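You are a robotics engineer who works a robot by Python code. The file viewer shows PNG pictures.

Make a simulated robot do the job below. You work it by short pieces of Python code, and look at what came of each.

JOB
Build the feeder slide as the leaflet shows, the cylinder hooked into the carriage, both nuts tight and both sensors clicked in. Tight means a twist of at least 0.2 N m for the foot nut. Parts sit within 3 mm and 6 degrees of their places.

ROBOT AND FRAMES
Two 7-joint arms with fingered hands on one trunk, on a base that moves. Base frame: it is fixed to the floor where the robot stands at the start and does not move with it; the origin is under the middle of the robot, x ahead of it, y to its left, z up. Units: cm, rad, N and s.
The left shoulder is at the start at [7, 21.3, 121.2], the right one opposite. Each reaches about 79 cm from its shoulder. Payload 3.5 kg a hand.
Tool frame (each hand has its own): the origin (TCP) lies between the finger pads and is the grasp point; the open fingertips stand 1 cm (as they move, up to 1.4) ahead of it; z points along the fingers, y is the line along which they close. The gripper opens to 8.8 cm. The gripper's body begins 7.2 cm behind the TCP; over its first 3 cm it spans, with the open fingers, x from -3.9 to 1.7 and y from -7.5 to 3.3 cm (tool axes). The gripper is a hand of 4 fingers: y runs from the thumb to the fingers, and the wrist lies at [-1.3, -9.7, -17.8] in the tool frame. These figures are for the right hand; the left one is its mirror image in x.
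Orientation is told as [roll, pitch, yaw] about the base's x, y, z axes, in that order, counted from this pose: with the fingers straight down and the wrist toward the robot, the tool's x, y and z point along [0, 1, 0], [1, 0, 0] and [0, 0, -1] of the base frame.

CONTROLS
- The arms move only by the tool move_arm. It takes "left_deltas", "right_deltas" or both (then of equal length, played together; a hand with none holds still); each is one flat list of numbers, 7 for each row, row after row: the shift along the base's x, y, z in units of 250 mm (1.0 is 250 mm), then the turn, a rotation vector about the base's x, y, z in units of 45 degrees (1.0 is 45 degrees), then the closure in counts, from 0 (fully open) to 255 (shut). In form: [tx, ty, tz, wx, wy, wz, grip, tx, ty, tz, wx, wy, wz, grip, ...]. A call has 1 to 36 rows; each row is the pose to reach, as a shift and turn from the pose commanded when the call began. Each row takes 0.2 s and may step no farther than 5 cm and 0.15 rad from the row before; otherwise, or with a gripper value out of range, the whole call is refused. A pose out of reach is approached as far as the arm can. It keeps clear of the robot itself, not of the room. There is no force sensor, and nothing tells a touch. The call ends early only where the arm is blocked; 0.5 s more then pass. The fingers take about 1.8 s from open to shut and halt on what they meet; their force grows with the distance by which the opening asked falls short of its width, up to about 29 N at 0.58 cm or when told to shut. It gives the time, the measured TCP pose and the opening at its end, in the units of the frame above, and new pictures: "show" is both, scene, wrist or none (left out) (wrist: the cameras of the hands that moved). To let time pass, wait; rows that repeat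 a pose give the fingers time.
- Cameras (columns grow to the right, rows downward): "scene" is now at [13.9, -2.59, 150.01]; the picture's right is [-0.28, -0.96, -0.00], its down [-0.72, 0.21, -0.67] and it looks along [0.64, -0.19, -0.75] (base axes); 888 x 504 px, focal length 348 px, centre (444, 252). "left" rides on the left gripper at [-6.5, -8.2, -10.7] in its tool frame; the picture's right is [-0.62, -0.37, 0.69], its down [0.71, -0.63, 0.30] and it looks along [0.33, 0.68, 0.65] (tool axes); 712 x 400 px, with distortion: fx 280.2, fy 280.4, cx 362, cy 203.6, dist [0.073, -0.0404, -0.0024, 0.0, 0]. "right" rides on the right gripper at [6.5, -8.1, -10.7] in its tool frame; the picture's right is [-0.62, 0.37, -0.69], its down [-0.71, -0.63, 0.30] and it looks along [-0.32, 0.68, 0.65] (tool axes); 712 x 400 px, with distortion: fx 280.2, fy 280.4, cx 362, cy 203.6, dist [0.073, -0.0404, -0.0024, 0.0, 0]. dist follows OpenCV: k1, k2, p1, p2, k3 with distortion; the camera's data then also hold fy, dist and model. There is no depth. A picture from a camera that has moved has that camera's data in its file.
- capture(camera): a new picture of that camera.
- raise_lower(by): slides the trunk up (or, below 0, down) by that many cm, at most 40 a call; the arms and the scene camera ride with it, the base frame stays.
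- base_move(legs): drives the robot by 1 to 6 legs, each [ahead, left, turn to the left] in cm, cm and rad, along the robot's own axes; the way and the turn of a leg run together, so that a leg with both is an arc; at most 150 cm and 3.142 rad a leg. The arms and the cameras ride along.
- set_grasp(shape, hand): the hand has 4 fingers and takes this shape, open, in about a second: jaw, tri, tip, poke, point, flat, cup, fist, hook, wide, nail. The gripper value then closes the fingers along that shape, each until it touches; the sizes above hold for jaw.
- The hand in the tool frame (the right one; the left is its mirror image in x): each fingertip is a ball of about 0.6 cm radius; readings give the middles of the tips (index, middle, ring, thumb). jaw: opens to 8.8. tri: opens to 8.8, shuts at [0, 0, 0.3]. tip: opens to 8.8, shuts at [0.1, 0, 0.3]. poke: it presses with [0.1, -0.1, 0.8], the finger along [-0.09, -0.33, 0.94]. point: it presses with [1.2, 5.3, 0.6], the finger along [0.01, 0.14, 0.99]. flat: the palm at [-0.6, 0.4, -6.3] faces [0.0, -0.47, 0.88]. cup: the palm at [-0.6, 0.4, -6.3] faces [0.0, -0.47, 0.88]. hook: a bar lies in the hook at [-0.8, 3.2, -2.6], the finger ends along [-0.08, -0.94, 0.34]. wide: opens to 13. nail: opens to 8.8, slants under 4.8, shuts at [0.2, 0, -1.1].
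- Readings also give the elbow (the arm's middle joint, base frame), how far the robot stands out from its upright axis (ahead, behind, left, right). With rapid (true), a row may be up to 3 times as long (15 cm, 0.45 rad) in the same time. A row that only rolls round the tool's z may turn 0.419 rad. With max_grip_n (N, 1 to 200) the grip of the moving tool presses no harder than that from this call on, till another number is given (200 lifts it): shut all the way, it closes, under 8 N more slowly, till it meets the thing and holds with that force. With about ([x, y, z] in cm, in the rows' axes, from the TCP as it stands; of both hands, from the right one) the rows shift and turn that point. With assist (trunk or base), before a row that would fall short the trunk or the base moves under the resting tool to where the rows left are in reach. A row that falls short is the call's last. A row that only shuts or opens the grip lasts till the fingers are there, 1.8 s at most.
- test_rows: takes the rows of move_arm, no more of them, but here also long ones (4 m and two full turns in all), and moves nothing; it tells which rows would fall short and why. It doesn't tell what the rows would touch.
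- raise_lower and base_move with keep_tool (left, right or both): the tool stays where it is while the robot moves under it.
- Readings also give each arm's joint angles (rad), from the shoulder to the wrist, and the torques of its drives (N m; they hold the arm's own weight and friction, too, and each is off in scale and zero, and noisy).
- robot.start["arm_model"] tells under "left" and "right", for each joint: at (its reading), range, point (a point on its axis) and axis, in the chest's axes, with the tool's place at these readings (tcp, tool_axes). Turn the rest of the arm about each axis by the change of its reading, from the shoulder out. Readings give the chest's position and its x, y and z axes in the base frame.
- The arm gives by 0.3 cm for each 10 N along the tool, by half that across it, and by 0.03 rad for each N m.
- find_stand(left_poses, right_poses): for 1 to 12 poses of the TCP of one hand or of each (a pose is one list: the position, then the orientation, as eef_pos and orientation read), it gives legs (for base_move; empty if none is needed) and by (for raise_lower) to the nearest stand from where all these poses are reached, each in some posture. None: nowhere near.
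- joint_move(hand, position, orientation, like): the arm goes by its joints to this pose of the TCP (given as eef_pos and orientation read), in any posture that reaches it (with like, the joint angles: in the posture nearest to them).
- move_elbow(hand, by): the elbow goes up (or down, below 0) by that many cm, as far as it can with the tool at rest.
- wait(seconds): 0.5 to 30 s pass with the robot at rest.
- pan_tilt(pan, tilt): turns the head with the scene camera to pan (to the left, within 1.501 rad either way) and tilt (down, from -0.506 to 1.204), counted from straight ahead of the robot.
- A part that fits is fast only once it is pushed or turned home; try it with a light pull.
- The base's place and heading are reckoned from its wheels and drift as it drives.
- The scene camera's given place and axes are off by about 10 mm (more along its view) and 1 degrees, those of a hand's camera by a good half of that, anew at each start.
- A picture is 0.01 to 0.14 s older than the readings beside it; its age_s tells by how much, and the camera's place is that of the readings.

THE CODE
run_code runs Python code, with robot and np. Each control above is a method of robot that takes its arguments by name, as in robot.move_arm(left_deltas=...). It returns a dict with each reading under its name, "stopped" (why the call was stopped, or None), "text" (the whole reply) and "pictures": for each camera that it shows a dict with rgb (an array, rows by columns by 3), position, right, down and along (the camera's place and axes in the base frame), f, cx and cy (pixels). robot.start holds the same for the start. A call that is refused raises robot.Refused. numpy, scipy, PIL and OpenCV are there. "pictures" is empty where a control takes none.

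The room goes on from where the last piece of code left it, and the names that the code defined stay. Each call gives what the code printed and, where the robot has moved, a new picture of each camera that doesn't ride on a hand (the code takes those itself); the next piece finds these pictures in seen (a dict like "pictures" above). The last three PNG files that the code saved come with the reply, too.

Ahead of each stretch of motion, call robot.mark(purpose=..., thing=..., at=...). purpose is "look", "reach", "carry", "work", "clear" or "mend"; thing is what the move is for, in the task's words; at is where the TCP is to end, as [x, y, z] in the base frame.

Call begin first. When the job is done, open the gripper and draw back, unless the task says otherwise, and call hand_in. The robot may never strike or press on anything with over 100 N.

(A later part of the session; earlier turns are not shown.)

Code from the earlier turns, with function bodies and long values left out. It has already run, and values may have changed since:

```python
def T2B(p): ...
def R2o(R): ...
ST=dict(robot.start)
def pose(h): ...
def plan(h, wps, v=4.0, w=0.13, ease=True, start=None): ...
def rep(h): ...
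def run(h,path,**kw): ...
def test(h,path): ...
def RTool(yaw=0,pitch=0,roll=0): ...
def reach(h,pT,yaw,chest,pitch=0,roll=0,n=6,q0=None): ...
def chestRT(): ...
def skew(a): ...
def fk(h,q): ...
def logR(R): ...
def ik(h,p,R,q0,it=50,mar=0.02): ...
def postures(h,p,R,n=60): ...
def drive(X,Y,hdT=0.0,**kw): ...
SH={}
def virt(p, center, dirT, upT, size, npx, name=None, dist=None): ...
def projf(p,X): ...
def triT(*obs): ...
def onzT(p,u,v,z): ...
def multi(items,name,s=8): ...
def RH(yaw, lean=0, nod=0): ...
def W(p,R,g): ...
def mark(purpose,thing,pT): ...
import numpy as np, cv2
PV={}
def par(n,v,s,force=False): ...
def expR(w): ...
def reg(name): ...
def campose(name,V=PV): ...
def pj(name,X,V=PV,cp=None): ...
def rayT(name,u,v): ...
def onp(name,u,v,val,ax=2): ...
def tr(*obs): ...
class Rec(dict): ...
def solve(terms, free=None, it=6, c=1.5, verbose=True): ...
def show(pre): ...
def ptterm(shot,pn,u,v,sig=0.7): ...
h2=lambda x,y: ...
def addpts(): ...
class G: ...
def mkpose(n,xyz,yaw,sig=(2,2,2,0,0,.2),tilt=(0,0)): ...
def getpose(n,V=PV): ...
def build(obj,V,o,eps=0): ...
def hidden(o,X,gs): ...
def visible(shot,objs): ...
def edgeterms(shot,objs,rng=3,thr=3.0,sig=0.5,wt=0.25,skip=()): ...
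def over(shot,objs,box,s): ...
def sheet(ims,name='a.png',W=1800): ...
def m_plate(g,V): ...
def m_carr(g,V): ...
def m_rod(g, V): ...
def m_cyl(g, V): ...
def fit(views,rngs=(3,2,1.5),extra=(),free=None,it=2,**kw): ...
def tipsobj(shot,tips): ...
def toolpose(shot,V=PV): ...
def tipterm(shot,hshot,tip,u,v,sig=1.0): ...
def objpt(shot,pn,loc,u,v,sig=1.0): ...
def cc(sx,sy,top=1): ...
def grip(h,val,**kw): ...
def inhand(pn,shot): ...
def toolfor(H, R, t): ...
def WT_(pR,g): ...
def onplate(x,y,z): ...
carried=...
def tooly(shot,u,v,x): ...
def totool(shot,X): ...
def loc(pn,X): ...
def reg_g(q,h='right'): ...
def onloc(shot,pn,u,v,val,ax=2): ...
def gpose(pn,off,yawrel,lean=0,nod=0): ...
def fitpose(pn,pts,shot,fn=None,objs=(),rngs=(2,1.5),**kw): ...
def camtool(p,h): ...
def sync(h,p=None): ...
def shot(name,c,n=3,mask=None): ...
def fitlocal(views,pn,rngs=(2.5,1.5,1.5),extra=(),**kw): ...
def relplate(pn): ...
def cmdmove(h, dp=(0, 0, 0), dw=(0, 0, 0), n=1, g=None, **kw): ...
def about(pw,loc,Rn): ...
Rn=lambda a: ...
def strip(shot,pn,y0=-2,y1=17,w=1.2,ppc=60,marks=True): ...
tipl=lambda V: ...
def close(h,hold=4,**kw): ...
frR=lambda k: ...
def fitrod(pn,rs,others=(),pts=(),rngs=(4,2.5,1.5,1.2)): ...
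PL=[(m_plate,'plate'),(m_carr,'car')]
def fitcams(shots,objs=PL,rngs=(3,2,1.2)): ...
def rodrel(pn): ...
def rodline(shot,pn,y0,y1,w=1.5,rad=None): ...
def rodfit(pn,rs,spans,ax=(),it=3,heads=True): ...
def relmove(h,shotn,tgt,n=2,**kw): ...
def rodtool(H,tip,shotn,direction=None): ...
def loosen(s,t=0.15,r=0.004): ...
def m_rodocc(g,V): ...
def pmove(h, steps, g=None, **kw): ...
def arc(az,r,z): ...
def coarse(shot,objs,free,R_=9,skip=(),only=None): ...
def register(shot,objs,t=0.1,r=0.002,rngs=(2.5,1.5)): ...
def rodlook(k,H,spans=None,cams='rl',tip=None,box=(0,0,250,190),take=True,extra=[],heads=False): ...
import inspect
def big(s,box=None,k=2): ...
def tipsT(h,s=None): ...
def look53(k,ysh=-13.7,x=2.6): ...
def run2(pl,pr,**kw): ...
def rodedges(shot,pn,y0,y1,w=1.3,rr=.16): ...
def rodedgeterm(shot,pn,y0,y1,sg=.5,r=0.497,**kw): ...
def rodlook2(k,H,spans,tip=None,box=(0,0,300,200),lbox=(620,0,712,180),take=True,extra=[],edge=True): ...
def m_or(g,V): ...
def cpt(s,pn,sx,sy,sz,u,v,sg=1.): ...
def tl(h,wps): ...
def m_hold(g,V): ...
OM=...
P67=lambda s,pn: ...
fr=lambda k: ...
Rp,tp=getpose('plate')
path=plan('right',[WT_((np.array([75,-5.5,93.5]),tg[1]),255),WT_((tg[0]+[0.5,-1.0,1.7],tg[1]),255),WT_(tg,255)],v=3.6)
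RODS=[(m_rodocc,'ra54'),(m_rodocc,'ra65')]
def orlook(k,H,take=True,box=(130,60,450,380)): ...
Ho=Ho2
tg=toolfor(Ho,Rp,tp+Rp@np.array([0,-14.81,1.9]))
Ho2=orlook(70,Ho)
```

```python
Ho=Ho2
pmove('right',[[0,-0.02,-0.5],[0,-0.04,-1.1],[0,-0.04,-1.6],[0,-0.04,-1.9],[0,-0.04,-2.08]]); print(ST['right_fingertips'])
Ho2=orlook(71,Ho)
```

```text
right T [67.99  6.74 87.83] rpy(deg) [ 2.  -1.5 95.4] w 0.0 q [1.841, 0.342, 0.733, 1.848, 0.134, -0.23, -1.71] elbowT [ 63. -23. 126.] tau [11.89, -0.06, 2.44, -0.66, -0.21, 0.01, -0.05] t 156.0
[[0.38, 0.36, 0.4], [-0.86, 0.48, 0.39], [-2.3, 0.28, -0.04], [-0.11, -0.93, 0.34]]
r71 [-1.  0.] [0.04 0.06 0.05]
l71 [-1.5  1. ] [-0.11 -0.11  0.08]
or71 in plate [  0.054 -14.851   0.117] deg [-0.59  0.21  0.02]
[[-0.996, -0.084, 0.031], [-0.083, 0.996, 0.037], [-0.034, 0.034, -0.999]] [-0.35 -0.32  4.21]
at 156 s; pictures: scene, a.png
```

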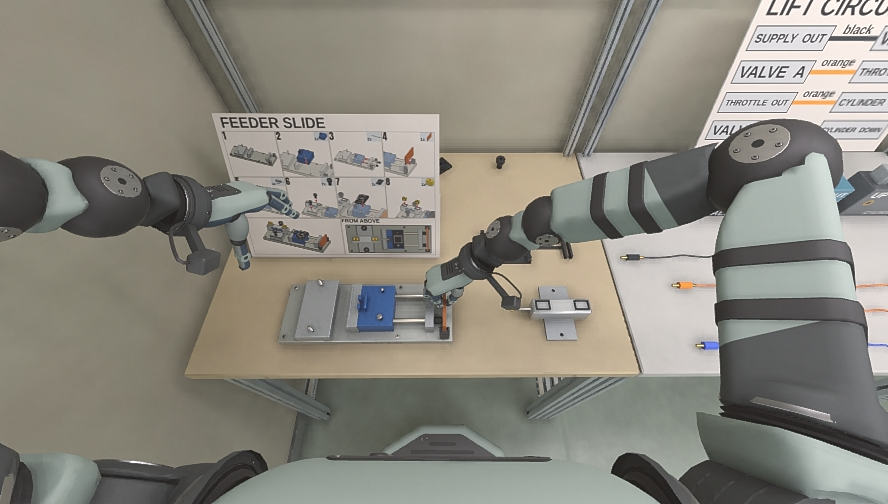

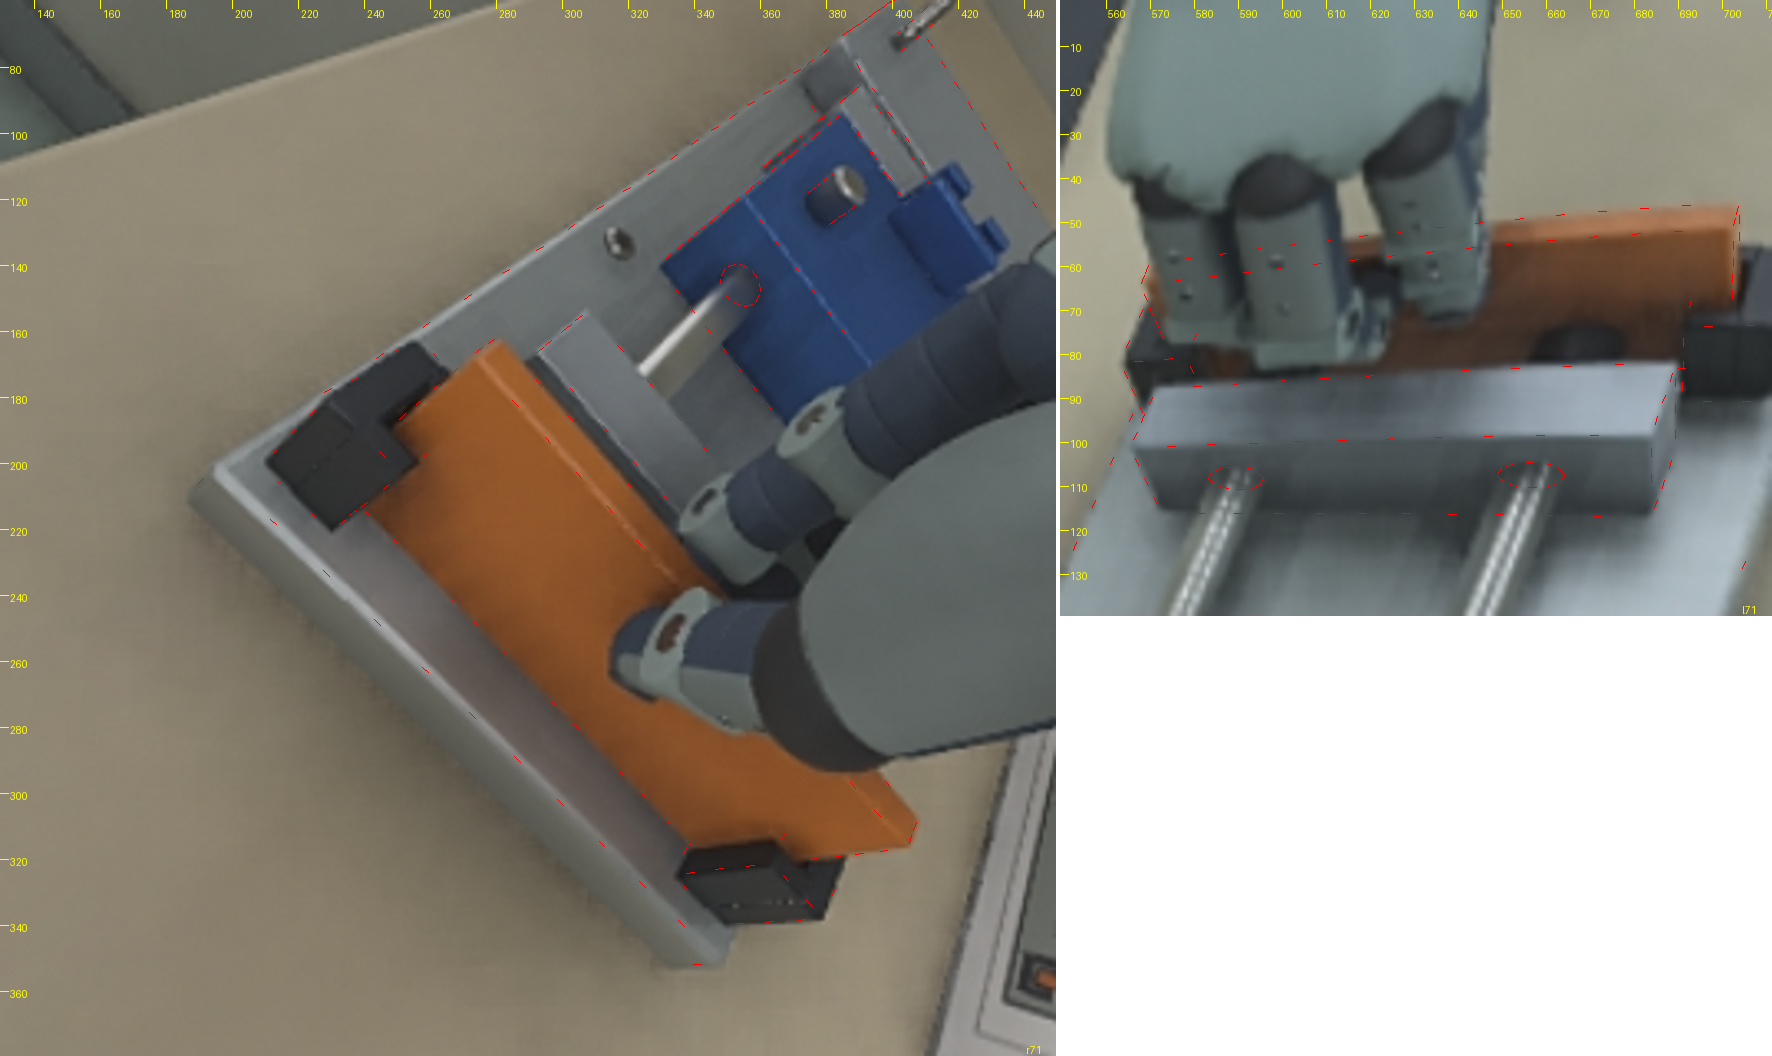

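```python
Ho=Ho2
pmove('right',[[0,0,-0.15],[0,0,-0.3]]); print(ST['right_fingertips'])
Ho2=orlook(72,Ho)
sheet([big('l71',(640,30,712,100),10),big('l72',(640,30,712,100),10)],'b.png')
```

```text
right T [68.02  7.   87.78] rpy(deg) [ 1.9 -1.7 95.4] w 0.0 q [1.838, 0.342, 0.733, 1.847, 0.131, -0.23, -1.712] elbowT [ 63. -22. 126.] tau [10.3, -1.22, 1.91, -0.94, 0.26, 0.26, -0.04] t 156.7
[[0.38, 0.36, 0.4], [-0.86, 0.48, 0.39], [-2.3, 0.28, -0.04], [-0.11, -0.93, 0.34]]
r72 [ 0.  -0.5] [ 0.02 -0.08  0.01]
l72 [-2.  1.] [-0.12 -0.1   0.08]
or72 in plate [  0.033 -14.791   0.133] deg [-0.63  0.62  0.49]
[[-0.997, -0.077, 0.022], [-0.076, 0.996, 0.039], [-0.025, 0.037, -0.999]] [-0.31 -0.37  4.1 ]
at 157 s; pictures: scene, a.png, b.png
```

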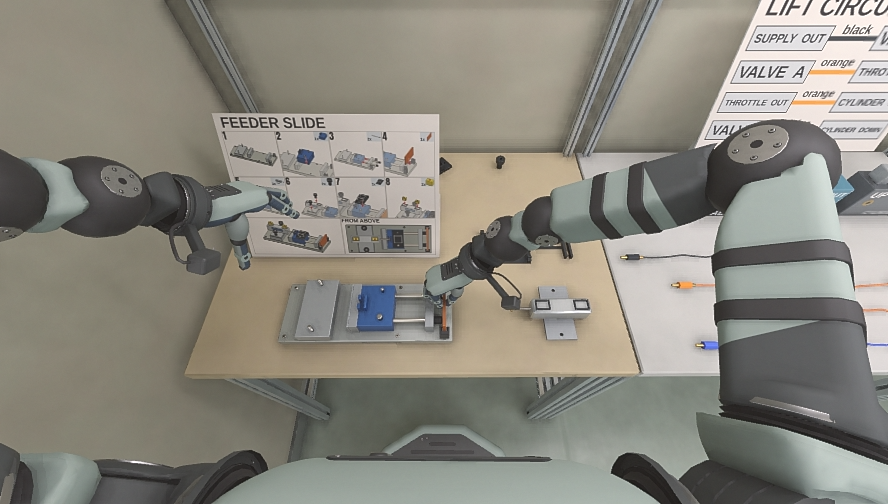

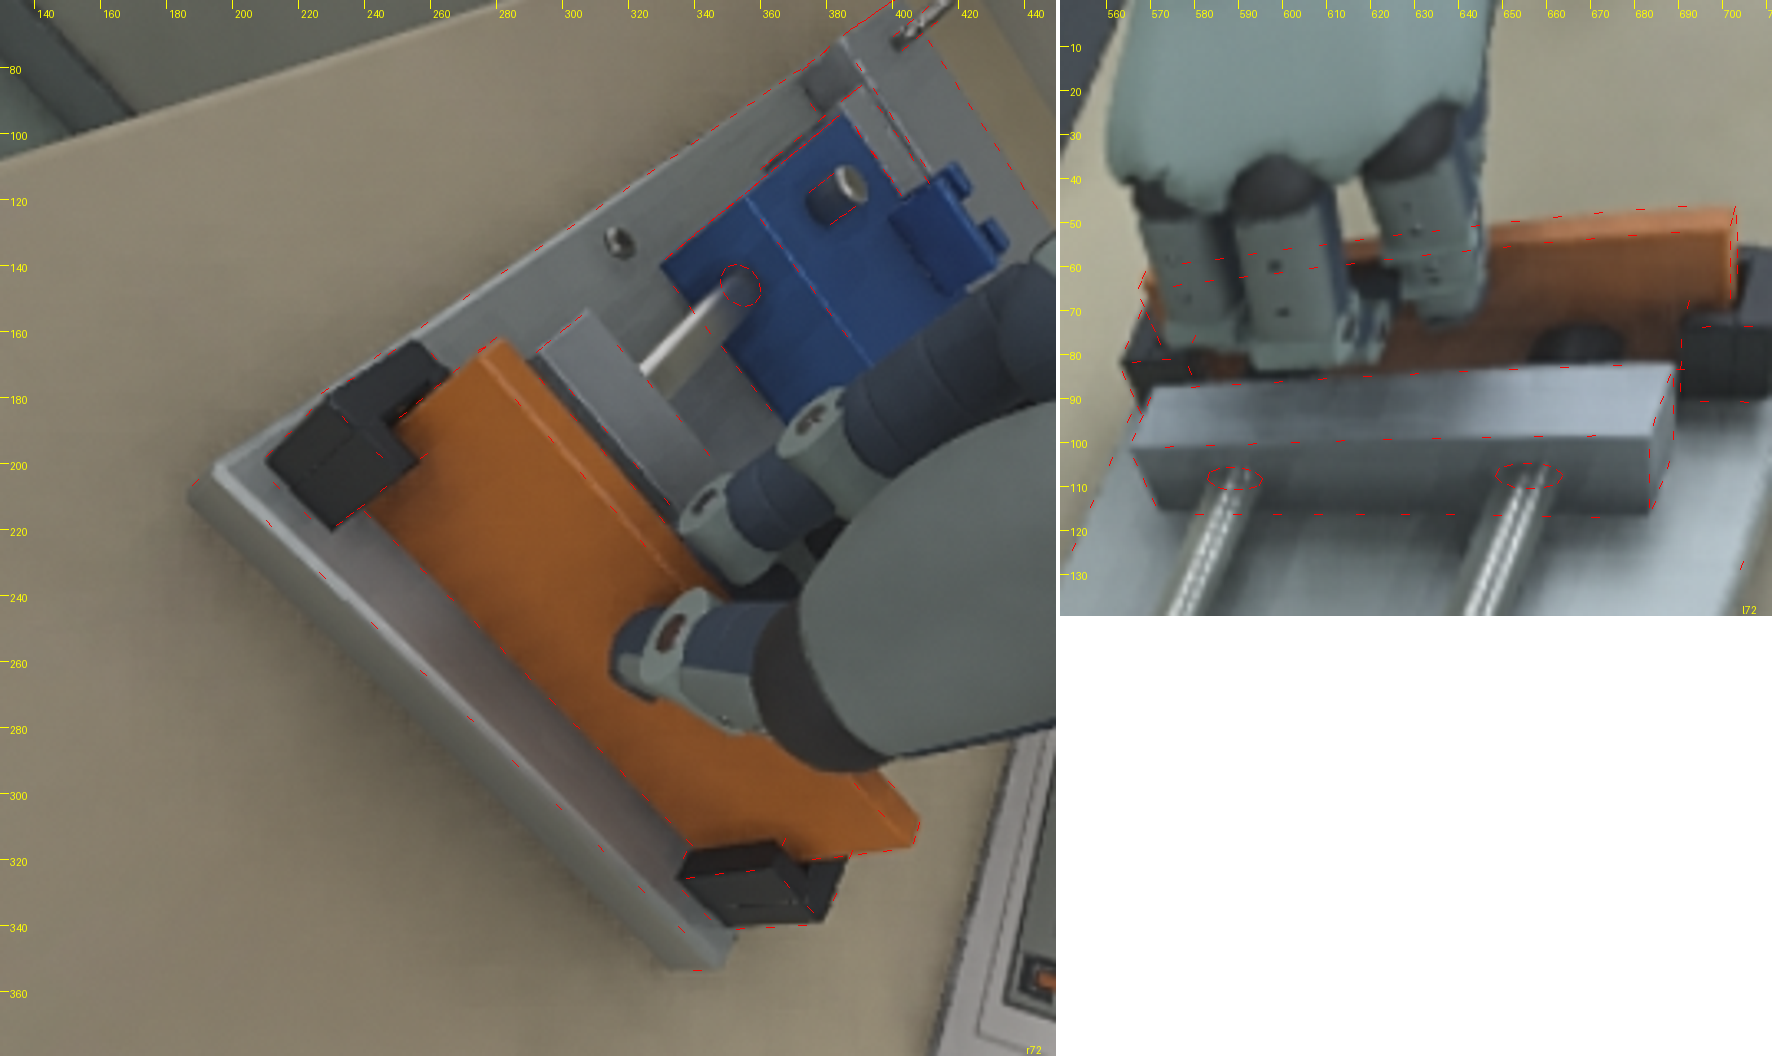

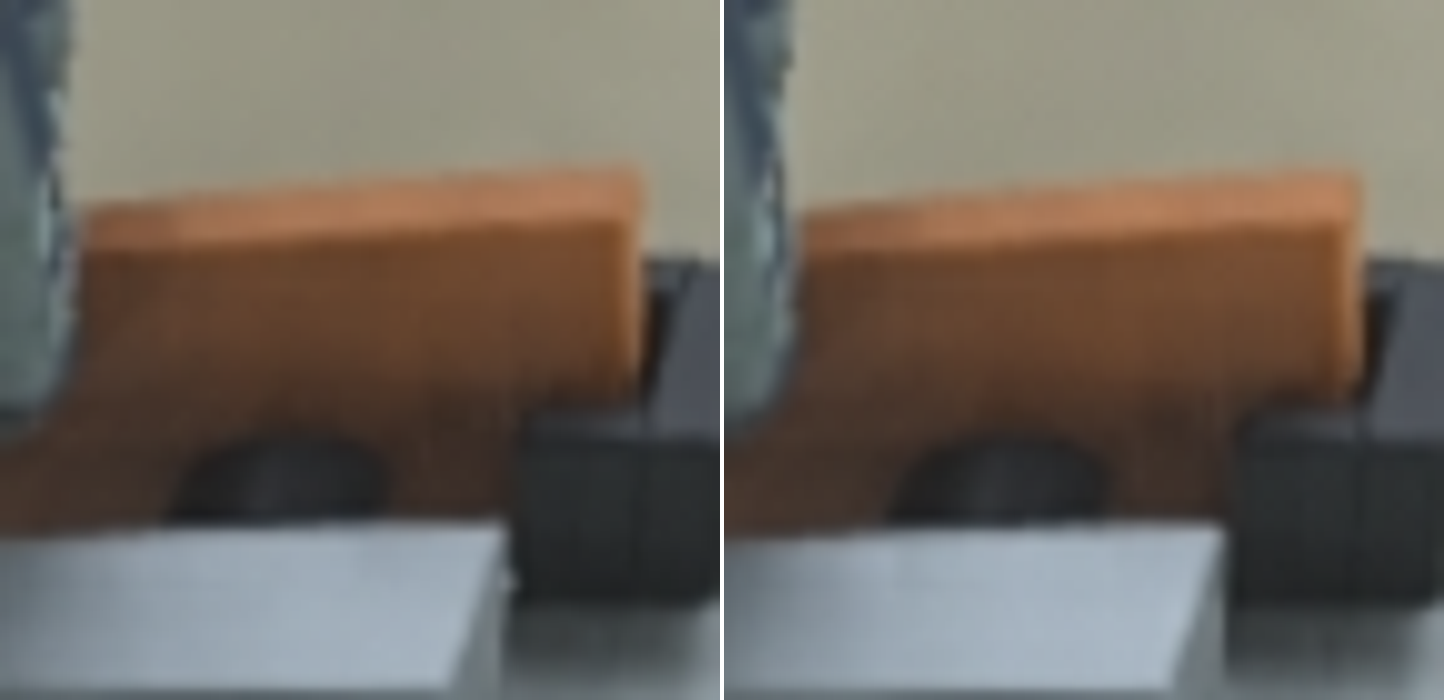

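```python
print({k:v for k,v in ST.items() if 'right' not in k and 'left_' not in k})
print({k:round(float(v),3) for k,v in PV.items() if k.startswith(('Y.','Z.','cyl'))})
print(sorted(set(k.split('.')[0] for k in PV if not k[1:2].isdigit())))
sheet([big('r67',k=1.25),big('r66',k=1.25),big('s1',k=1.0),big('s2',k=1.0),big('r1',k=1.25),big('l1',k=1.25)])
```

```text
[[-0.54, 4.94, 0.13], [0.91, 4.99, 0.35], [2.25, 4.93, 0.06], [0.06, -4.97, 0.08]]\nleft_joint angles: [2.971, 0.188, -0.398, 2.382, -0.391, -0.091, -0.777]\nleft_joint torques: [5.63, -3.24, 0.92, -4.26, -0.65, 0.35, 0.07]\nleft_elbow: [52.45, 18.6, 148.76]\nright_eef_pos: [66.4, -16.39, 87.82]\nright_orientation: [0.036, -0.029, 1.323]\nright_gripper_width: 0.0\nright_shape: jaw\nright_fingertips: [[0.38, 0.36, 0.4], [-0.86, 0.48, 0.39], [-2.3, 0.28, -0.04], [-0.11, -0.93, 0.34]]\nright_joint angles: [1.838, 0.342, 0.733, 1.847, 0.131, -0.23, -1.712]\nright_joint torques: [10.3, -1.22, 1.91, -0.94, 0.26, 0.26, -0.04]\nright_elbow: [52.16, -42.46, 126.48]\nright joints allow a turn about the tool's z of: [2.618, -1.745]\ntrunk travel left (down, up): [-77.4, 6.6]\nrobot x, y, heading: [29.23, -2.56, -0.346]\nstands out: [47.2, 26.5, 37.4, 36.3]\nchest position: [29.4, -2.95, 120.86]\nchest axes: [[0.9405, -0.3398, -0.0017], [0.3398, 0.9405, -0.0002], [0.0017, -0.0004, 1.0]]\nhead pan, tilt: [-0.002, 1.002]", 'time': 156.7, 'trunk travel left (down, up)': [-77.4, 6.6], 'robot x, y, heading': [29.23, -2.56, -0.346], 'stands out': [47.2, 26.5, 37.4, 36.3], 'chest position': [29.4, -2.95, 120.86], 'chest axes': [[0.9405, -0.3398, -0.0017], [0.3398, 0.9405, -0.0002], [0.0017, -0.0004, 1.0]], 'head pan, tilt': [-0.002, 1.002], 'pictures': {'scene': {'position': array([ 13.9 ,  -2.59, 150.01]), 'right': array([-0.2784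, -0.9605, -0.0001]), 'down': array([-0.7168,  0.2078, -0.6656]), 'along': array([ 0.6393, -0.1852, -0.7463]), 'f': 348.0, 'cx': 444.0, 'cy': 252.0, 'age_s': 0.117, 'rgb': array([[[155, 147, 132],
        [153, 146, 130],
        [153, 147, 131],
        ...,
        [164, 164, 153],
        [165, 165, 155],
        [166, 165, 157]],

       [[154, 146, 131],
        [154, 146, 132],
        [154, 146, 132],
        ...,
        [158, 165, 160],
        [158, 165, 162],
        [161, 167, 165]],

       [[154, 146, 132],
        [154, 146, 132],
        [153, 145, 132],
        ...,
        [151, 172, 179],
        [151, 172, 180],
        [156, 177, 186]],

       ...,

       [[137, 132, 119],
        [137, 132, 118],
        [136, 131, 116],
        ...,
        [ 72,  70,  71],
        [ 72,  71,  72],
        [ 73,  71,  72]],

       [[136, 131, 117],
        [136, 131, 117],
        [135, 130, 115],
        ...,
        [ 71,  69,  70],
        [ 71,  69,  70],
        [ 70,  69,  69]],

       [[137, 131, 119],
        [136, 131, 118],
        [136, 130, 116],
        ...,
        [ 72,  71,  71],
        [ 73,  70,  71],
        [ 73,  71,  71]]], shape=(504, 888, 3), dtype=uint8)}, 'right': {'position': array([ 29.16, -30.04, 123.81]), 'right': array([ 0.3705, -0.6208,  0.691 ]), 'down': array([-0.6305, -0.7143, -0.3038]), 'along': array([ 0.6821, -0.3231, -0.656 ]), 'f': 280.2, 'cx': 362.0, 'cy': 203.6, 'fy': 280.4, 'dist': array([ 0.073 , -0.0404, -0.0024,  0.    ,  0.    ]), 'model': 'radial', 'age_s': 0.102, 'rgb': array([[[ 81,  82,  75],
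        [ 82,  82,  75],
        [ 80,  81,  74],
        ...,
        [183, 180, 172],
        [182, 181, 172],
        [183, 182, 173]],

       [[ 80,  82,  74],
        [ 81,  82,  75],
        [ 80,  81,  74],
        ...,
        [183, 181, 172],
        [183, 181, 171],
        [183, 181, 171]],

       [[ 82,  83,  75],
        [ 81,  81,  74],
        [ 80,  80,  73],
        ...,
        [181, 179, 170],
        [183, 181, 171],
        [183, 182, 171]],

       ...,

       [[118, 128, 122],
        [118, 128, 123],
        [118, 128, 123],
        ...,
        [ 39,  40,  41],
        [ 39,  40,  41],
        [ 38,  39,  40]],

       [[118, 128, 121],
        [118, 128, 123],
        [117, 128, 123],
        ...,
        [ 40,  42,  42],
        [ 38,  40,  40],
        [ 55,  56,  58]],

       [[118, 128, 121],
        [118, 127, 123],
        [118, 127, 124],
        ...,
        [ 39,  40,  41],
        [ 37,  38,  39],
        [ 54,  57,  58]]], shape=(400, 712, 3), dtype=uint8)}, 'left': {'position': array([ 43.83,  -1.4 , 117.08]), 'right': array([-0.3676, -0.6202, -0.6929]), 'down': array([-0.6306,  0.7139, -0.3044]), 'along': array([ 0.6835,  0.3251, -0.6536]), 'f': 280.2, 'cx': 362.0, 'cy': 203.6, 'fy': 280.4, 'dist': array([ 0.073 , -0.0404, -0.0024,  0.    ,  0.    ]), 'model': 'radial', 'age_s': 0.091, 'rgb': array([[[168, 175, 166],
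        [166, 174, 164],
        [166, 174, 164],
        ...,
        [170, 168, 148],
        [168, 166, 146],
        [167, 166, 145]],

       [[167, 173, 164],
        [165, 172, 163],
        [166, 173, 163],
        ...,
        [170, 167, 148],
        [169, 167, 148],
        [168, 166, 146]],

       [[167, 174, 165],
        [167, 173, 164],
        [165, 173, 163],
        ...,
        [172, 170, 150],
        [170, 168, 148],
        [168, 166, 146]],

       ...,

       [[ 69,  78,  79],
        [ 69,  78,  79],
        [ 69,  77,  80],
        ...,
        [ 90, 104, 100],
        [ 89, 103, 100],
        [ 89, 103, 100]],

       [[ 69,  77,  78],
        [ 69,  78,  80],
        [ 68,  76,  79],
        ...,
        [ 90, 104, 100],
        [ 88, 103,  99],
        [ 88, 103, 100]],

       [[ 71,  79,  81],
        [ 70,  78,  80],
        [ 70,  78,  80],
        ...,
        [ 87, 102,  99],
        [ 86, 102,  98],
        [ 87, 103,  99]]], shape=(400, 712, 3), dtype=uint8)}}, 'arm_model': {'left': {'at': [2.51188, 0.02234, 0.66864, 1.91428, 0.64176, -0.02112, 0.18884], 'range': [[-1.15192, 2.96706], [-0.40143, 2.56563], [-2.56563, 2.56563], [0.03491, 2.51327], [-1.46608, 1.46608], [-2.00713, 2.00713], [-3.00197, 3.00197]], 'point': [[6.7, 14.64, 0.02], [6.7, 21.39, 0.02], [11.9, 21.59, 7.18], [25.88, 20.27, 22.6], [37.15, 6.62, 8.96], [41.64, 6.59, 3.3], [44.97, 6.58, -1.08]], 'axis': [[0.0, -1.0, 0.0008], [-0.8096, 0.0005, 0.587], [-0.5868, -0.0229, -0.8094], [0.4916, 0.7842, -0.3786], [0.7692, -0.1872, 0.611], [-0.1495, -0.9823, -0.1128], [-0.605, 0.0006, 0.7963]], 'slides': [False, False, False, False, False, False, False], 'tcp': [51.4, 5.31, -14.45], 'tool_axes': [[0.0, 1.0, -0.0008], [1.0, 0.0, 0.0039], [0.0039, -0.0008, -1.0]]}, 'right': {'at':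 [2.96497, -0.0665, -0.94178, 2.34974, -0.68591, -0.20612, -0.5592], 'range': [[-1.15192, 2.96706], [-0.40143, 2.56563], [-2.56563, 2.56563], [0.03491, 2.51327], [-1.46608, 1.46608], [-2.00713, 2.00713], [-3.00197, 3.00197]], 'point': [[6.7, -14.44, 0.04], [6.7, -21.19, 0.05], [8.23, -20.6, 8.75], [13.51, -21.54, 28.91], [21.65, -36.81, 14.77], [26.93, -37.6, 9.89], [30.26, -37.6, 5.51]], 'axis': [[0.0, -1.0, 0.0008], [0.9849, -0.0001, -0.1734], [0.173, 0.0672, 0.9826], [0.7895, 0.587, -0.1792], [-0.5367, 0.5189, -0.6653], [-0.4225, -0.8478, -0.3204], [0.605, -0.0006, -0.7962]], 'slides': [False, False, False, False, False, False, False], 'tcp': [36.69, -36.35, -7.85], 'tool_axes': [[0.0001, 1.0, -0.0007], [1.0, -0.0001, 0.004], [0.004, -0.0007, -1.0]]}}, "left joints allow a turn about the tool's z of": [2.967, -0.698], 'stopped in leg 1': "the robot was blocked (the scanner: something stands in an arm's way); the commanded pose is now the measured one"}
{'Y.fw': 5.755, 'Y.fy0': -2.946, 'Y.fy1': 2.945, 'Y.ft': 0.301, 'Y.bw': 1.5, 'Y.by0': -5.4, 'Y.by1': 5.4, 'Y.bh': 3.3, 'Y.hr': 0.354}
['C', 'O', 'P', 'R', 'Y', 'car', 'left', 'or0', 'or67', 'or68', 'or69', 'or70', 'or71', 'or72', 'pbfl', 'pbfr', 'pbnl', 'pbnr', 'pbp', 'pcbf', 'pcbn', 'pcfh', 'pcfl', 'pcfr', 'pcnh', 'pcnr', 'pefl', 'pefr', 'ph1', 'ph2', 'pknl', 'pknr', 'pl4', 'pl8', 'plate', 'plbase', 'plbr', 'pnut', 'potf', 'potn', 'ppfl', 'ppfr', 'ppnr', 'prfh', 'prft', 'prnh', 'prnt', 'psfl', 'psfm', 'psnm', 'psp', 'ra0', 'ra22', 'ra23', 'ra24', 'ra25', 'ra26', 'ra27', 'ra28', 'ra29', 'ra31', 'ra35', 'ra36', 'ra40', 'ra41', 'ra42', 'ra43', 'ra44', 'ra46', 'ra47', 'ra48', 'ra49', 'ra50', 'ra52', 'ra53', 'ra54', 'ra64', 'ra65', 'rb0', 'rb55', 'rb56', 'rb57', 'rb58', 'rb59', 'rb60', 'rb61', 'rb62', 'right', 'scene']
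at 157 s; pictures: a.png
```

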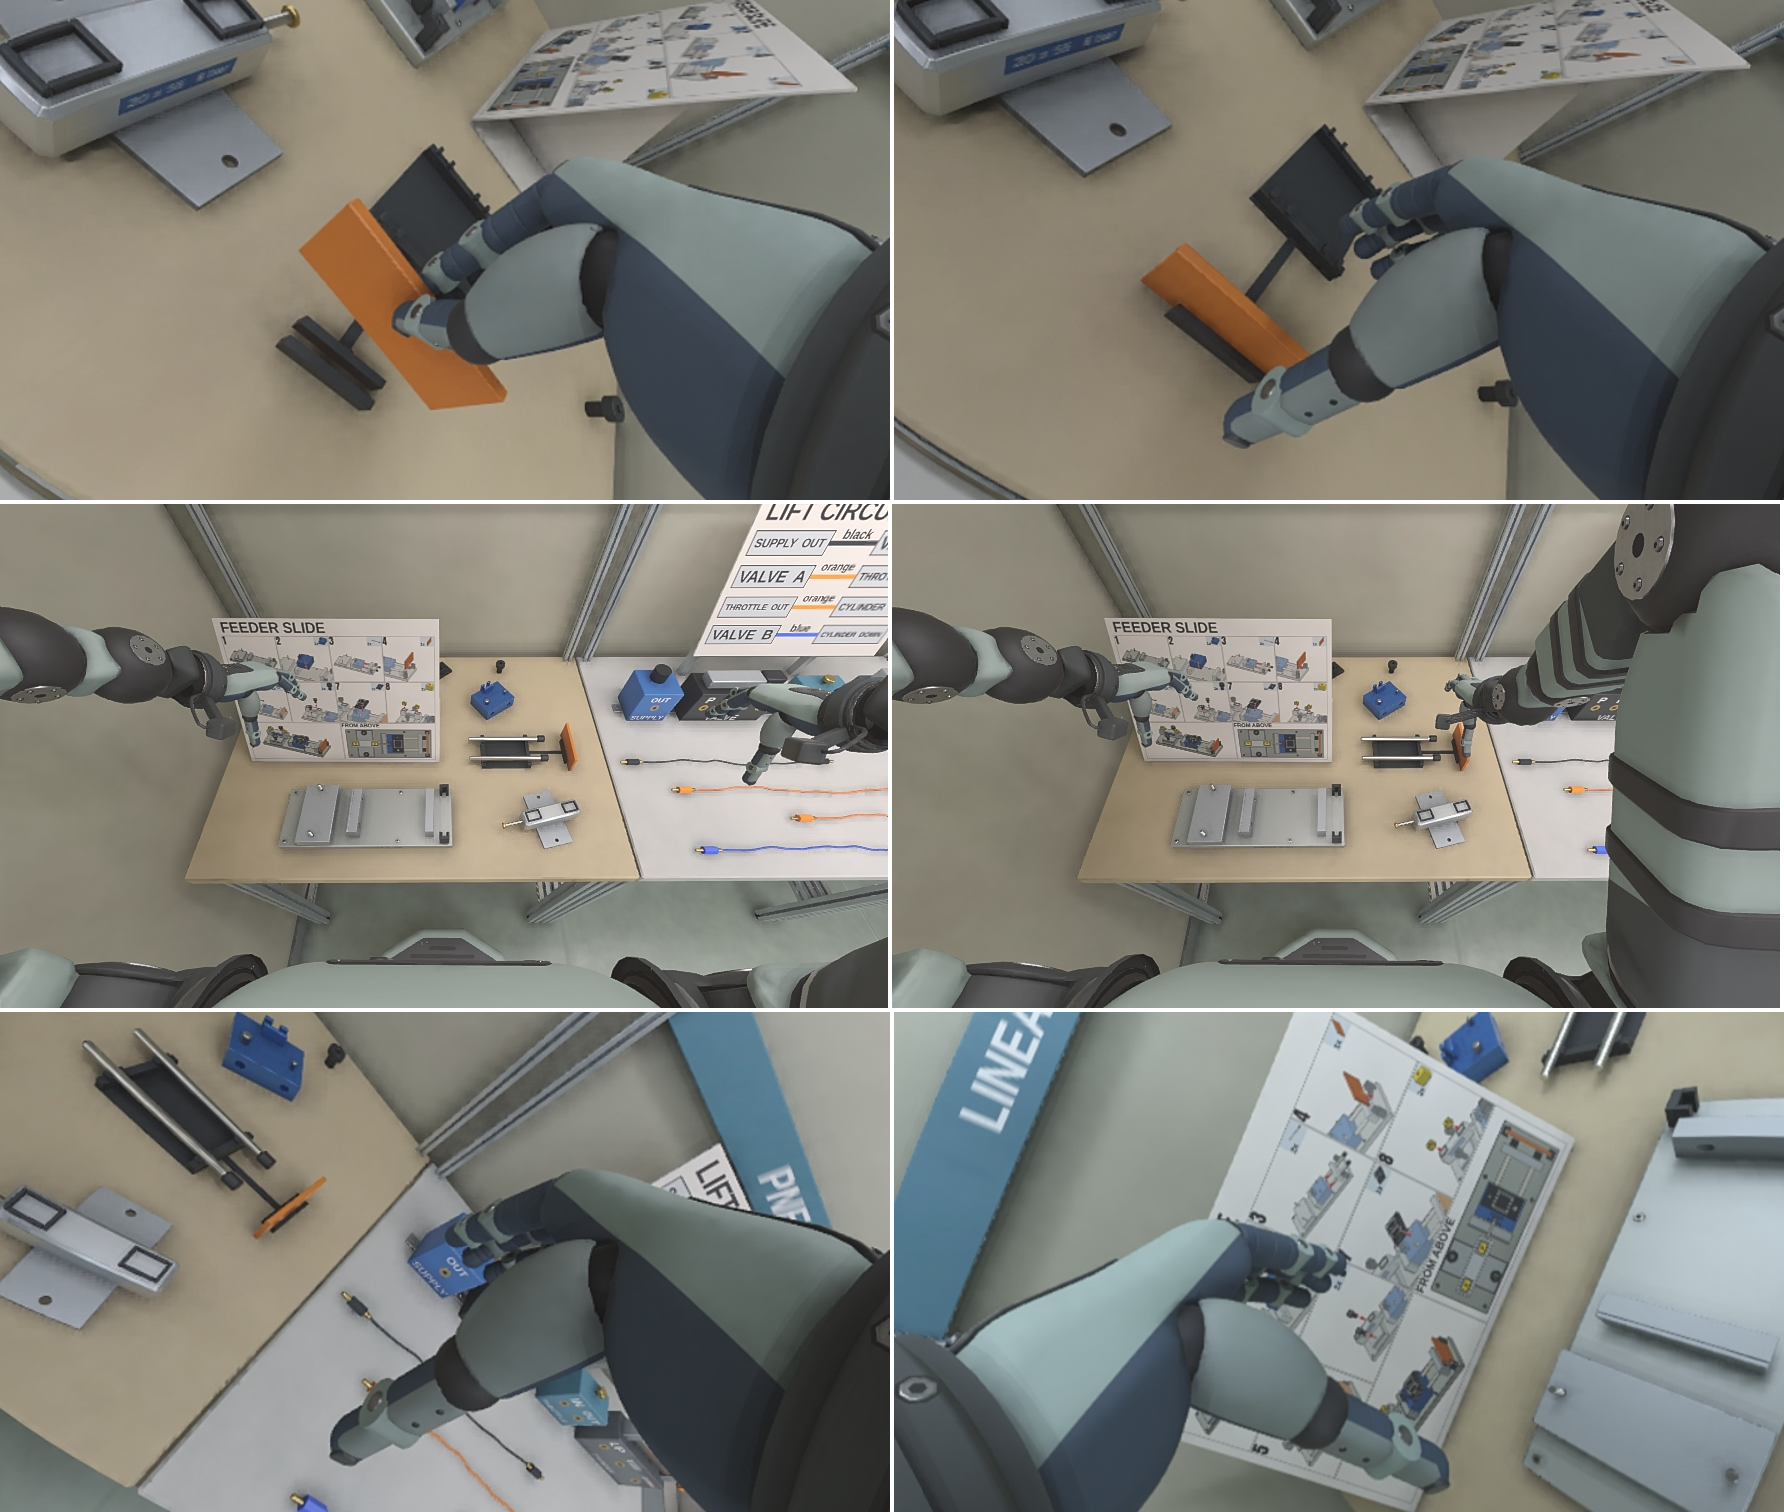

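```python
mkpose('cy0',[68.4,-16.5,82.08],np.pi,(1,1,.05,0,0,.1))
R,t=getpose('cy0'); cand=[]
for s in SH:
    if s[0]=='r' and int(s[1:].rstrip('b'))>=36:
        uv=pj(s,np.array([t+[a,b,c] for a,b,c in ((0,10,3),(0,5,3),(0,-5,3),(5,0,0),(-5,0,0))])); o=campose(s)[0]
        ins=((uv[:,0]>0)&(uv[:,0]<712)&(uv[:,1]>0)&(uv[:,1]<400)); cand.append((s,ins.astype(int).tolist()))
print([c for c in cand if sum(c[1])>=3])
sheet([over('r67',[(m_cyl,'cy0')],(0,0,260,175),4),over('s67',[(m_cyl,'cy0')],(505,280,600,348),7),over('r45',[(m_cyl,'cy0')],(350,320,500,400),5),over('r1',[],(0,130,160,265),5)])
```

```text
[('r36', [1, 1, 1, 1, 0]), ('r37', [1, 1, 1, 1, 0]), ('r38', [1, 1, 1, 1, 0]), ('r39', [1, 1, 1, 1, 0]), ('r40', [1, 1, 1, 1, 0]), ('r41', [1, 1, 0, 1, 0]), ('r57', [1, 1, 1, 1, 0]), ('r58', [1, 1, 1, 1, 0]), ('r59', [1, 1, 1, 1, 0]), ('r60', [1, 1, 1, 1, 0]), ('r61', [1, 1, 1, 1, 0]), ('r62', [1, 1, 0, 1, 0]), ('r63', [1, 1, 1, 1, 1]), ('r64', [1, 1, 1, 1, 0]), ('r65', [1, 1, 1, 1, 0]), ('r67', [1, 1, 1, 1, 0])]
at 157 s; pictures: a.png
```

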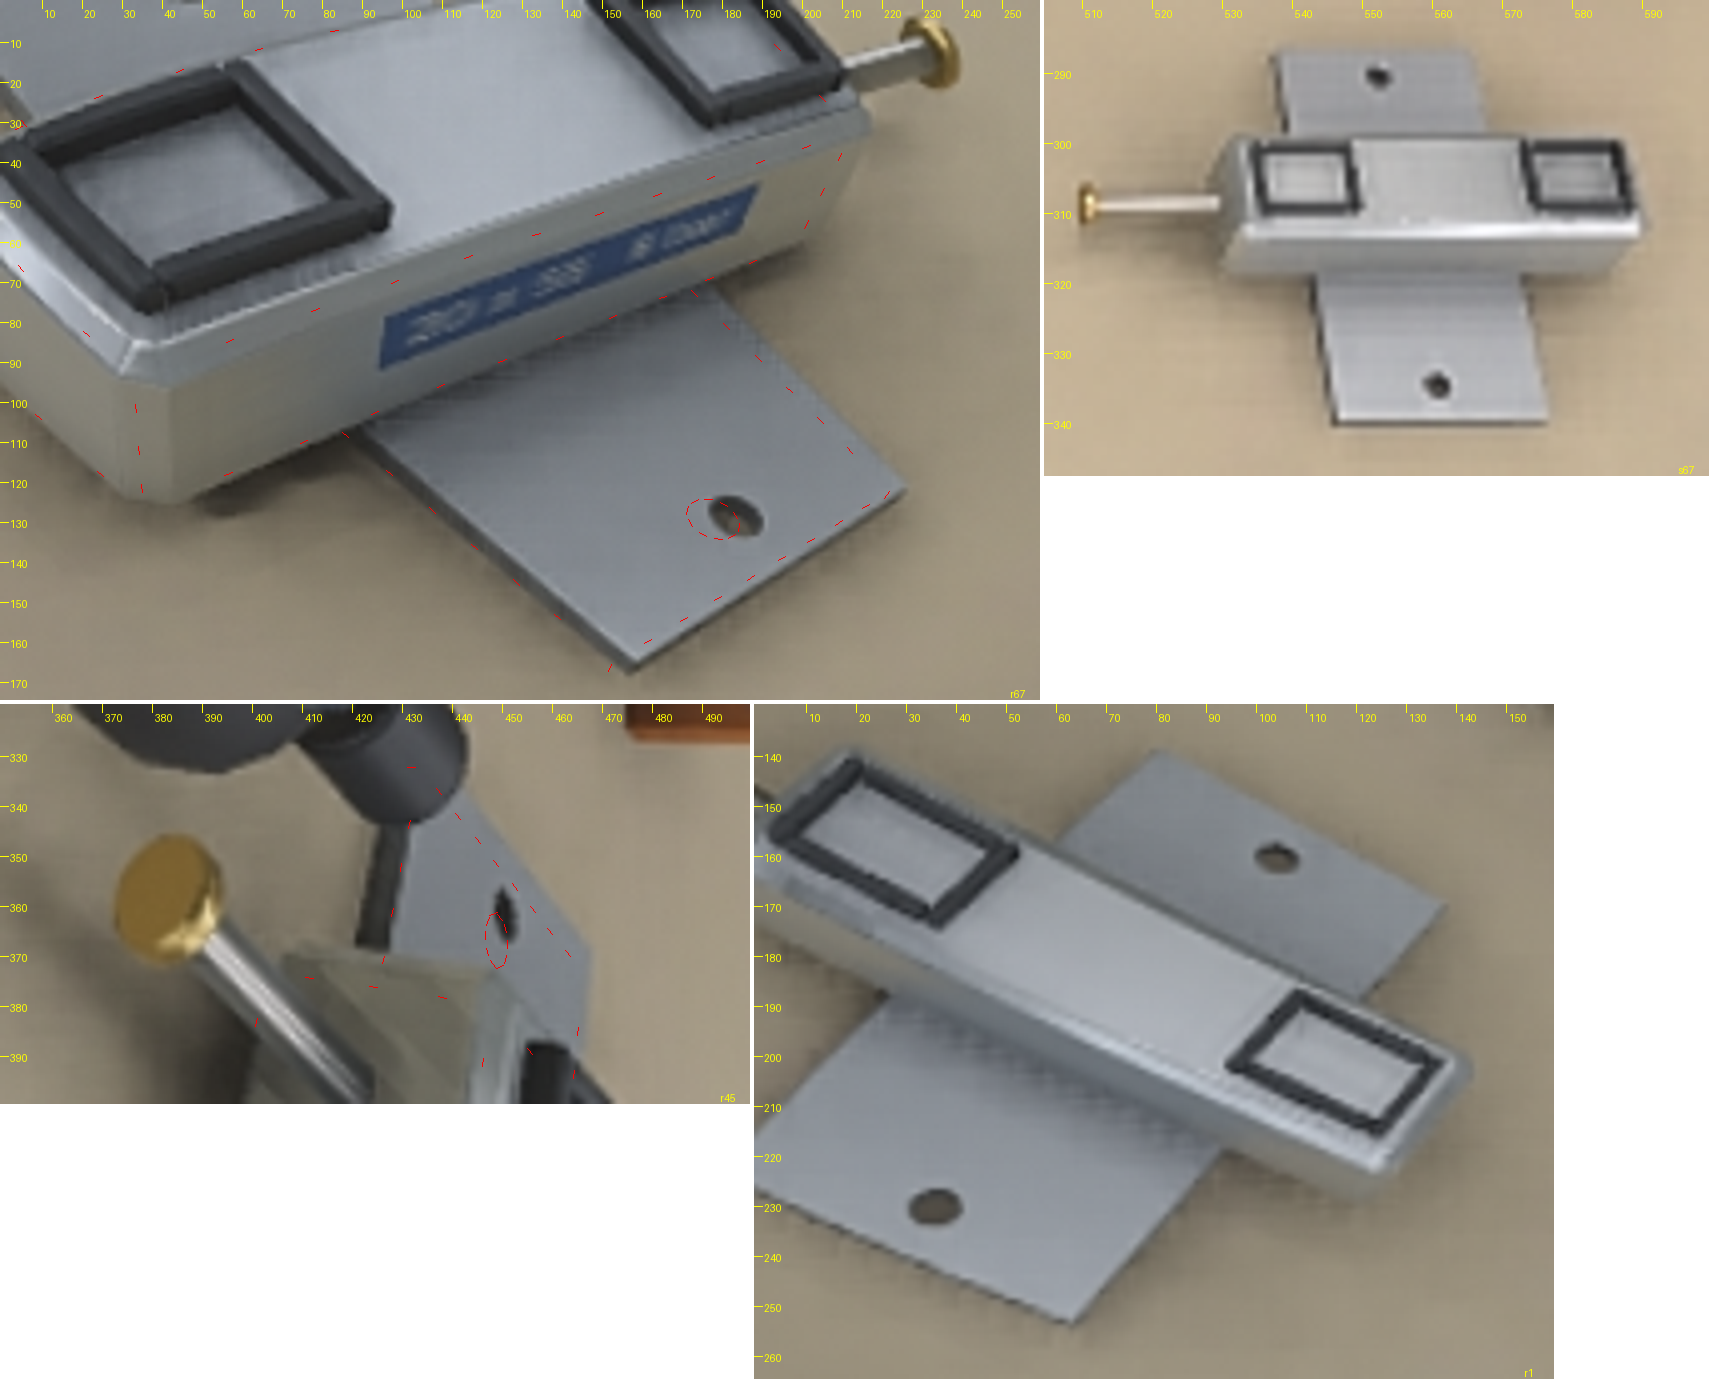

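```python
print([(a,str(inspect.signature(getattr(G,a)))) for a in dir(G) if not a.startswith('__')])
for s in ('s66',): register(s,PL,t=.1)
print('disc',tr(('r45',383,358.5),('r67',233,13),('s67',510.5,308.5)))
print('far hole',tr(('r45',451,361.5),('r67',183.3,128.3),('s67',552.3,290.3)))
print('near hole',onp('s67',560.7,334.5,82.38,2), onp('s67',552.3,290.3,82.38,2), onp('r67',183.3,128.3,82.38,2))
print('rear frame far-front corner',tr(('r67',96,52),('s67',573,300)))
print('rear frame far-rear corner',tr(('r67',36,75),('s67',587,300)))
print('front frame far-rear corner',tr(('r67',177,29),('s67',548,300)))
print('front frame far-front corner',tr(('r67',210,18),('s67',534,300)))
sheet([over('r63',[(m_cyl,'cy0')],(440,270,560,400),5),over('r57',[(m_cyl,'cy0')],(380,200,560,400),4),over('r66',[(m_cyl,'cy0')],(0,0,260,175),3.5),over('r48',[(m_cyl,'cy0')],(350,320,500,400),5)])
```

```text
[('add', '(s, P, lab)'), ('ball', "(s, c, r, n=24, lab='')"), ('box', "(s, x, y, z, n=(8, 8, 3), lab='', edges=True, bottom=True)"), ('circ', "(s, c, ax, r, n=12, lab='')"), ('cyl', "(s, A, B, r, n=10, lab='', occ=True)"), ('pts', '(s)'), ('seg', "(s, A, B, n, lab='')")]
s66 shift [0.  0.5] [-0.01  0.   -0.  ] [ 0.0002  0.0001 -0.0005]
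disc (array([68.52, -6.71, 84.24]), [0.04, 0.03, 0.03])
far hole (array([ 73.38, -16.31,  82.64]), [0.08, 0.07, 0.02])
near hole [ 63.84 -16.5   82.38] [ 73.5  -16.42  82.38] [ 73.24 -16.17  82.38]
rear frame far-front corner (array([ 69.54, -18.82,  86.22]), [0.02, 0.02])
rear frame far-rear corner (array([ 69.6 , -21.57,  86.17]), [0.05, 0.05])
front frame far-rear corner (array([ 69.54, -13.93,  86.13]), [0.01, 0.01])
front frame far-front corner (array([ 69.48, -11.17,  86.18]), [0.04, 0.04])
at 157 s; pictures: a.png
```

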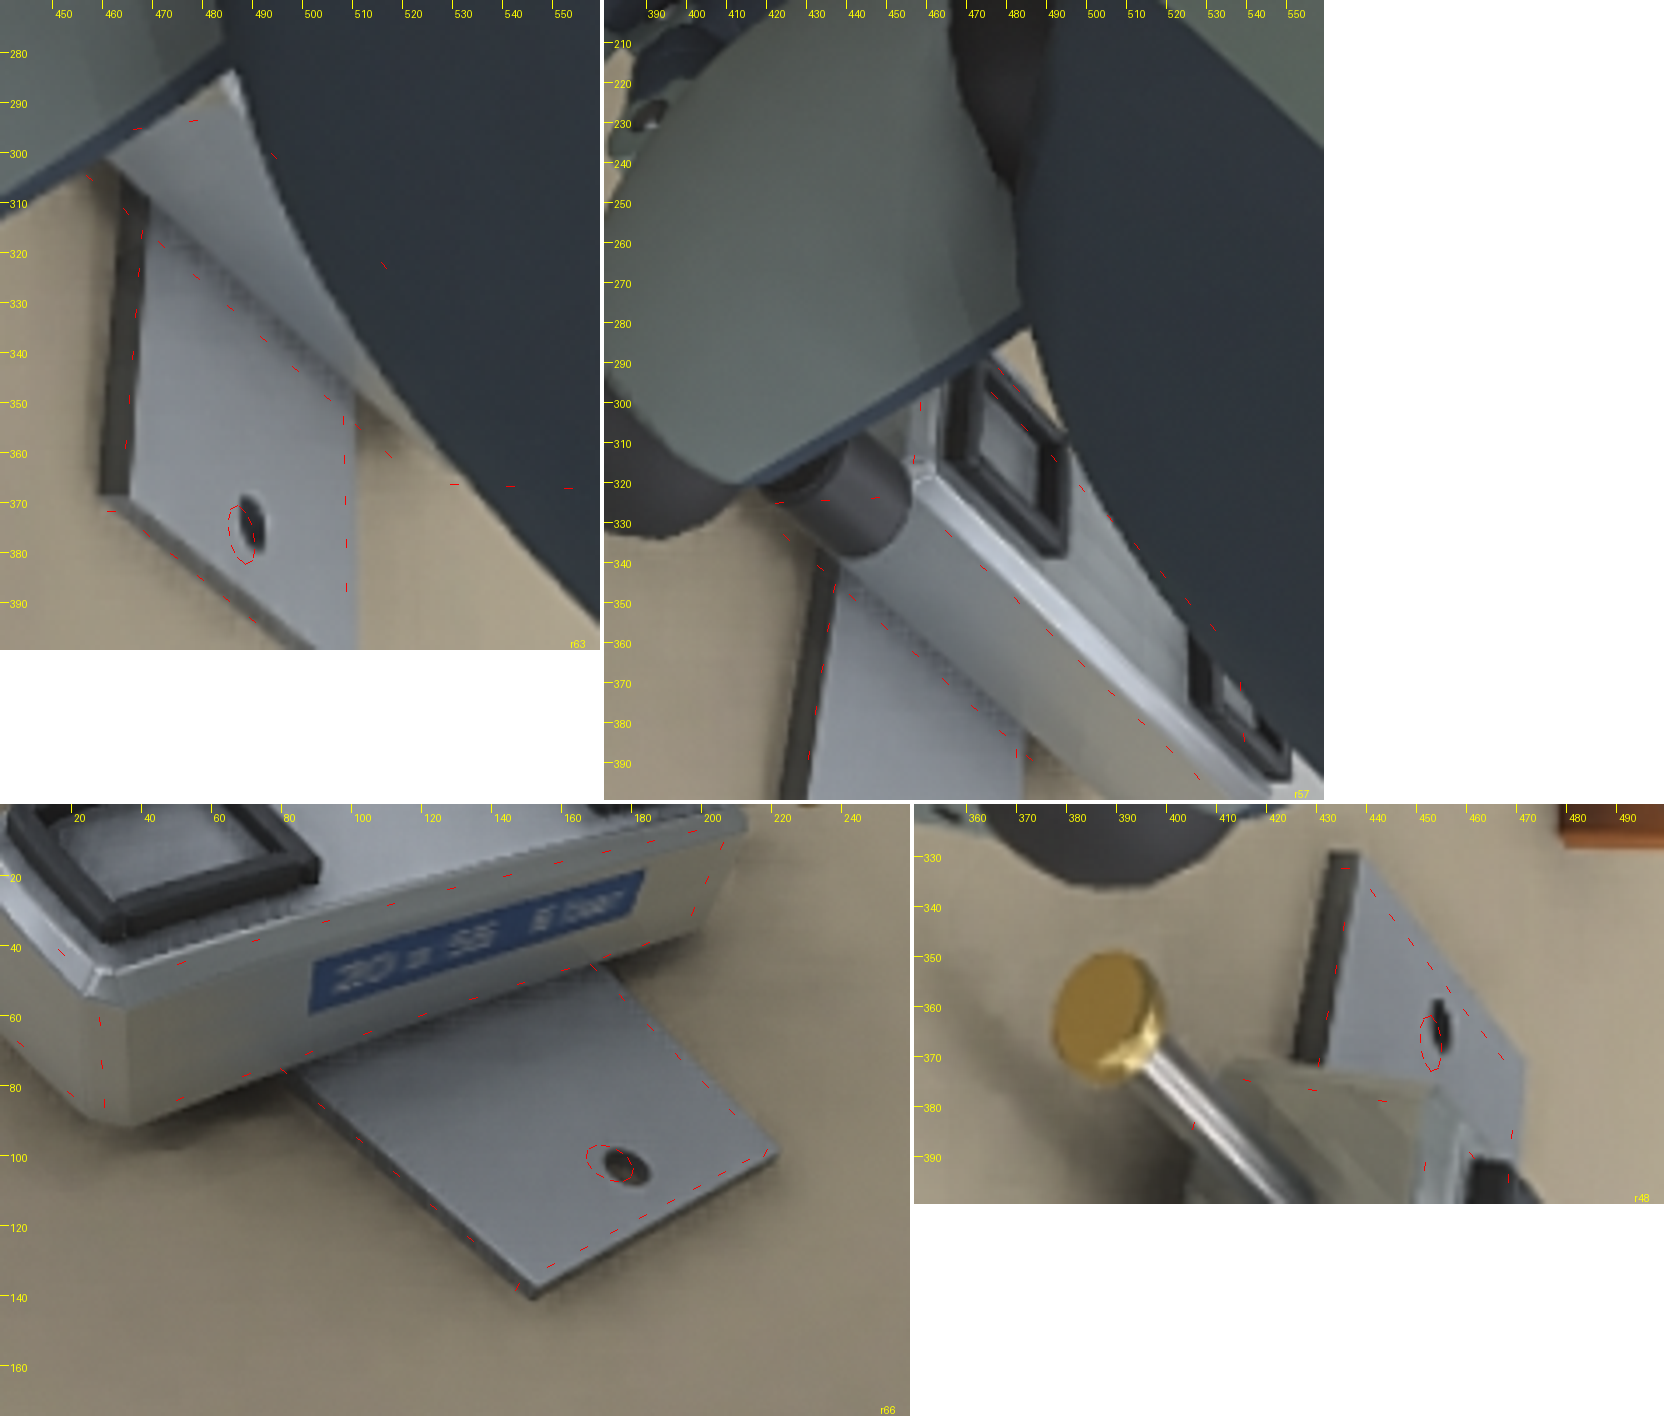

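```python
for n,v,s in (('Z.fw',5.8,.2),('Z.fl',2.95,.2),('Z.ft',.45,.2),('Z.hr',.34,.05),('Z.bw',1.55,.15),('Z.bl',5.6,.3),('Z.bz',.45,.3),('Z.bh',3.8,.3),('Z.c',.3,.1),('Z.dy',9.7,.3),('Z.dt',.38,.15),('Z.dr',.7,.15),('Z.dz',2.15,.2),('Z.pr',.3,.1),('Z.sy',3.85,.2),('Z.sl',1.4,.15),('Z.sw',1.05,.15),('Z.sh',.35,.1),('Z.st',.3,.08)): par(n,v,s)
def m_cy(g,V,frames=True):
    Z=lambda k:V['Z.'+k]; hx=V['P.sx']; c=Z('c'); bw,bl,bh,bz=Z('bw'),Z('bl'),Z('bh'),Z('bz')
    g.box((-Z('fw'),Z('fw')),(-Z('fl'),Z('fl')),(0,Z('ft')),n=(14,8,0),lab='foot')
    g.box((-bw+.1,bw-.1),(-bl+.1,bl-.1),(bz,bh-.1),edges=False)
    for s in (-1,1):
        g.circ([s*hx,0,Z('ft')],2,Z('hr'),12,'hole')
        g.seg([s*bw,-bl+c,bh-c],[s*bw,bl-c,bh-c],10,'body'); g.seg([s*(bw-c),-bl+c,bh],[s*(bw-c),bl-c,bh],10,'body')
        g.seg([-bw+c,s*bl,bh-c],[bw-c,s*bl,bh-c],3,'body'); g.seg([-bw+c,s*(bl-c),bh],[bw-c,s*(bl-c),bh],3,'body')
        if frames: g.box((-Z('sw'),Z('sw')),(s*Z('sy')-Z('sl'),s*Z('sy')+Z('sl')),(bh,bh+Z('sh')),n=(4,5,0),lab='frame')
    g.cyl([0,-bl-.4,Z('dz')],[0,-Z('dy')+Z('dt')+.3,Z('dz')],Z('pr'),6,'pist')
    g.circ([0,-Z('dy')+.05,Z('dz')],1,Z('dr'),16,'disc'); g.circ([0,-Z('dy')+Z('dt')-.05,Z('dz')],1,Z('dr'),16,'disc'); g.cyl([0,-Z('dy')+.06,Z('dz')],[0,-Z('dy')+Z('dt')-.06,Z('dz')],Z('dr')-.03,0,'disc')
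mkpose('cy0',[68.55,-16.38,82.08],np.pi+.005,(1,1,.03,0,0,.1))
SH['s67']['mask']=[]; SH['s66']['mask']=[]
sheet([over('r67',[(m_cy,'cy0')],(0,0,260,175),4),over('s67',[(m_cy,'cy0')],(505,280,600,348),7),over('r45',[(m_cy,'cy0')],(350,320,500,400),5),over('r57',[(m_cy,'cy0')],(420,270,560,400),5)])
```

```text
at 157 s; pictures: a.png
```

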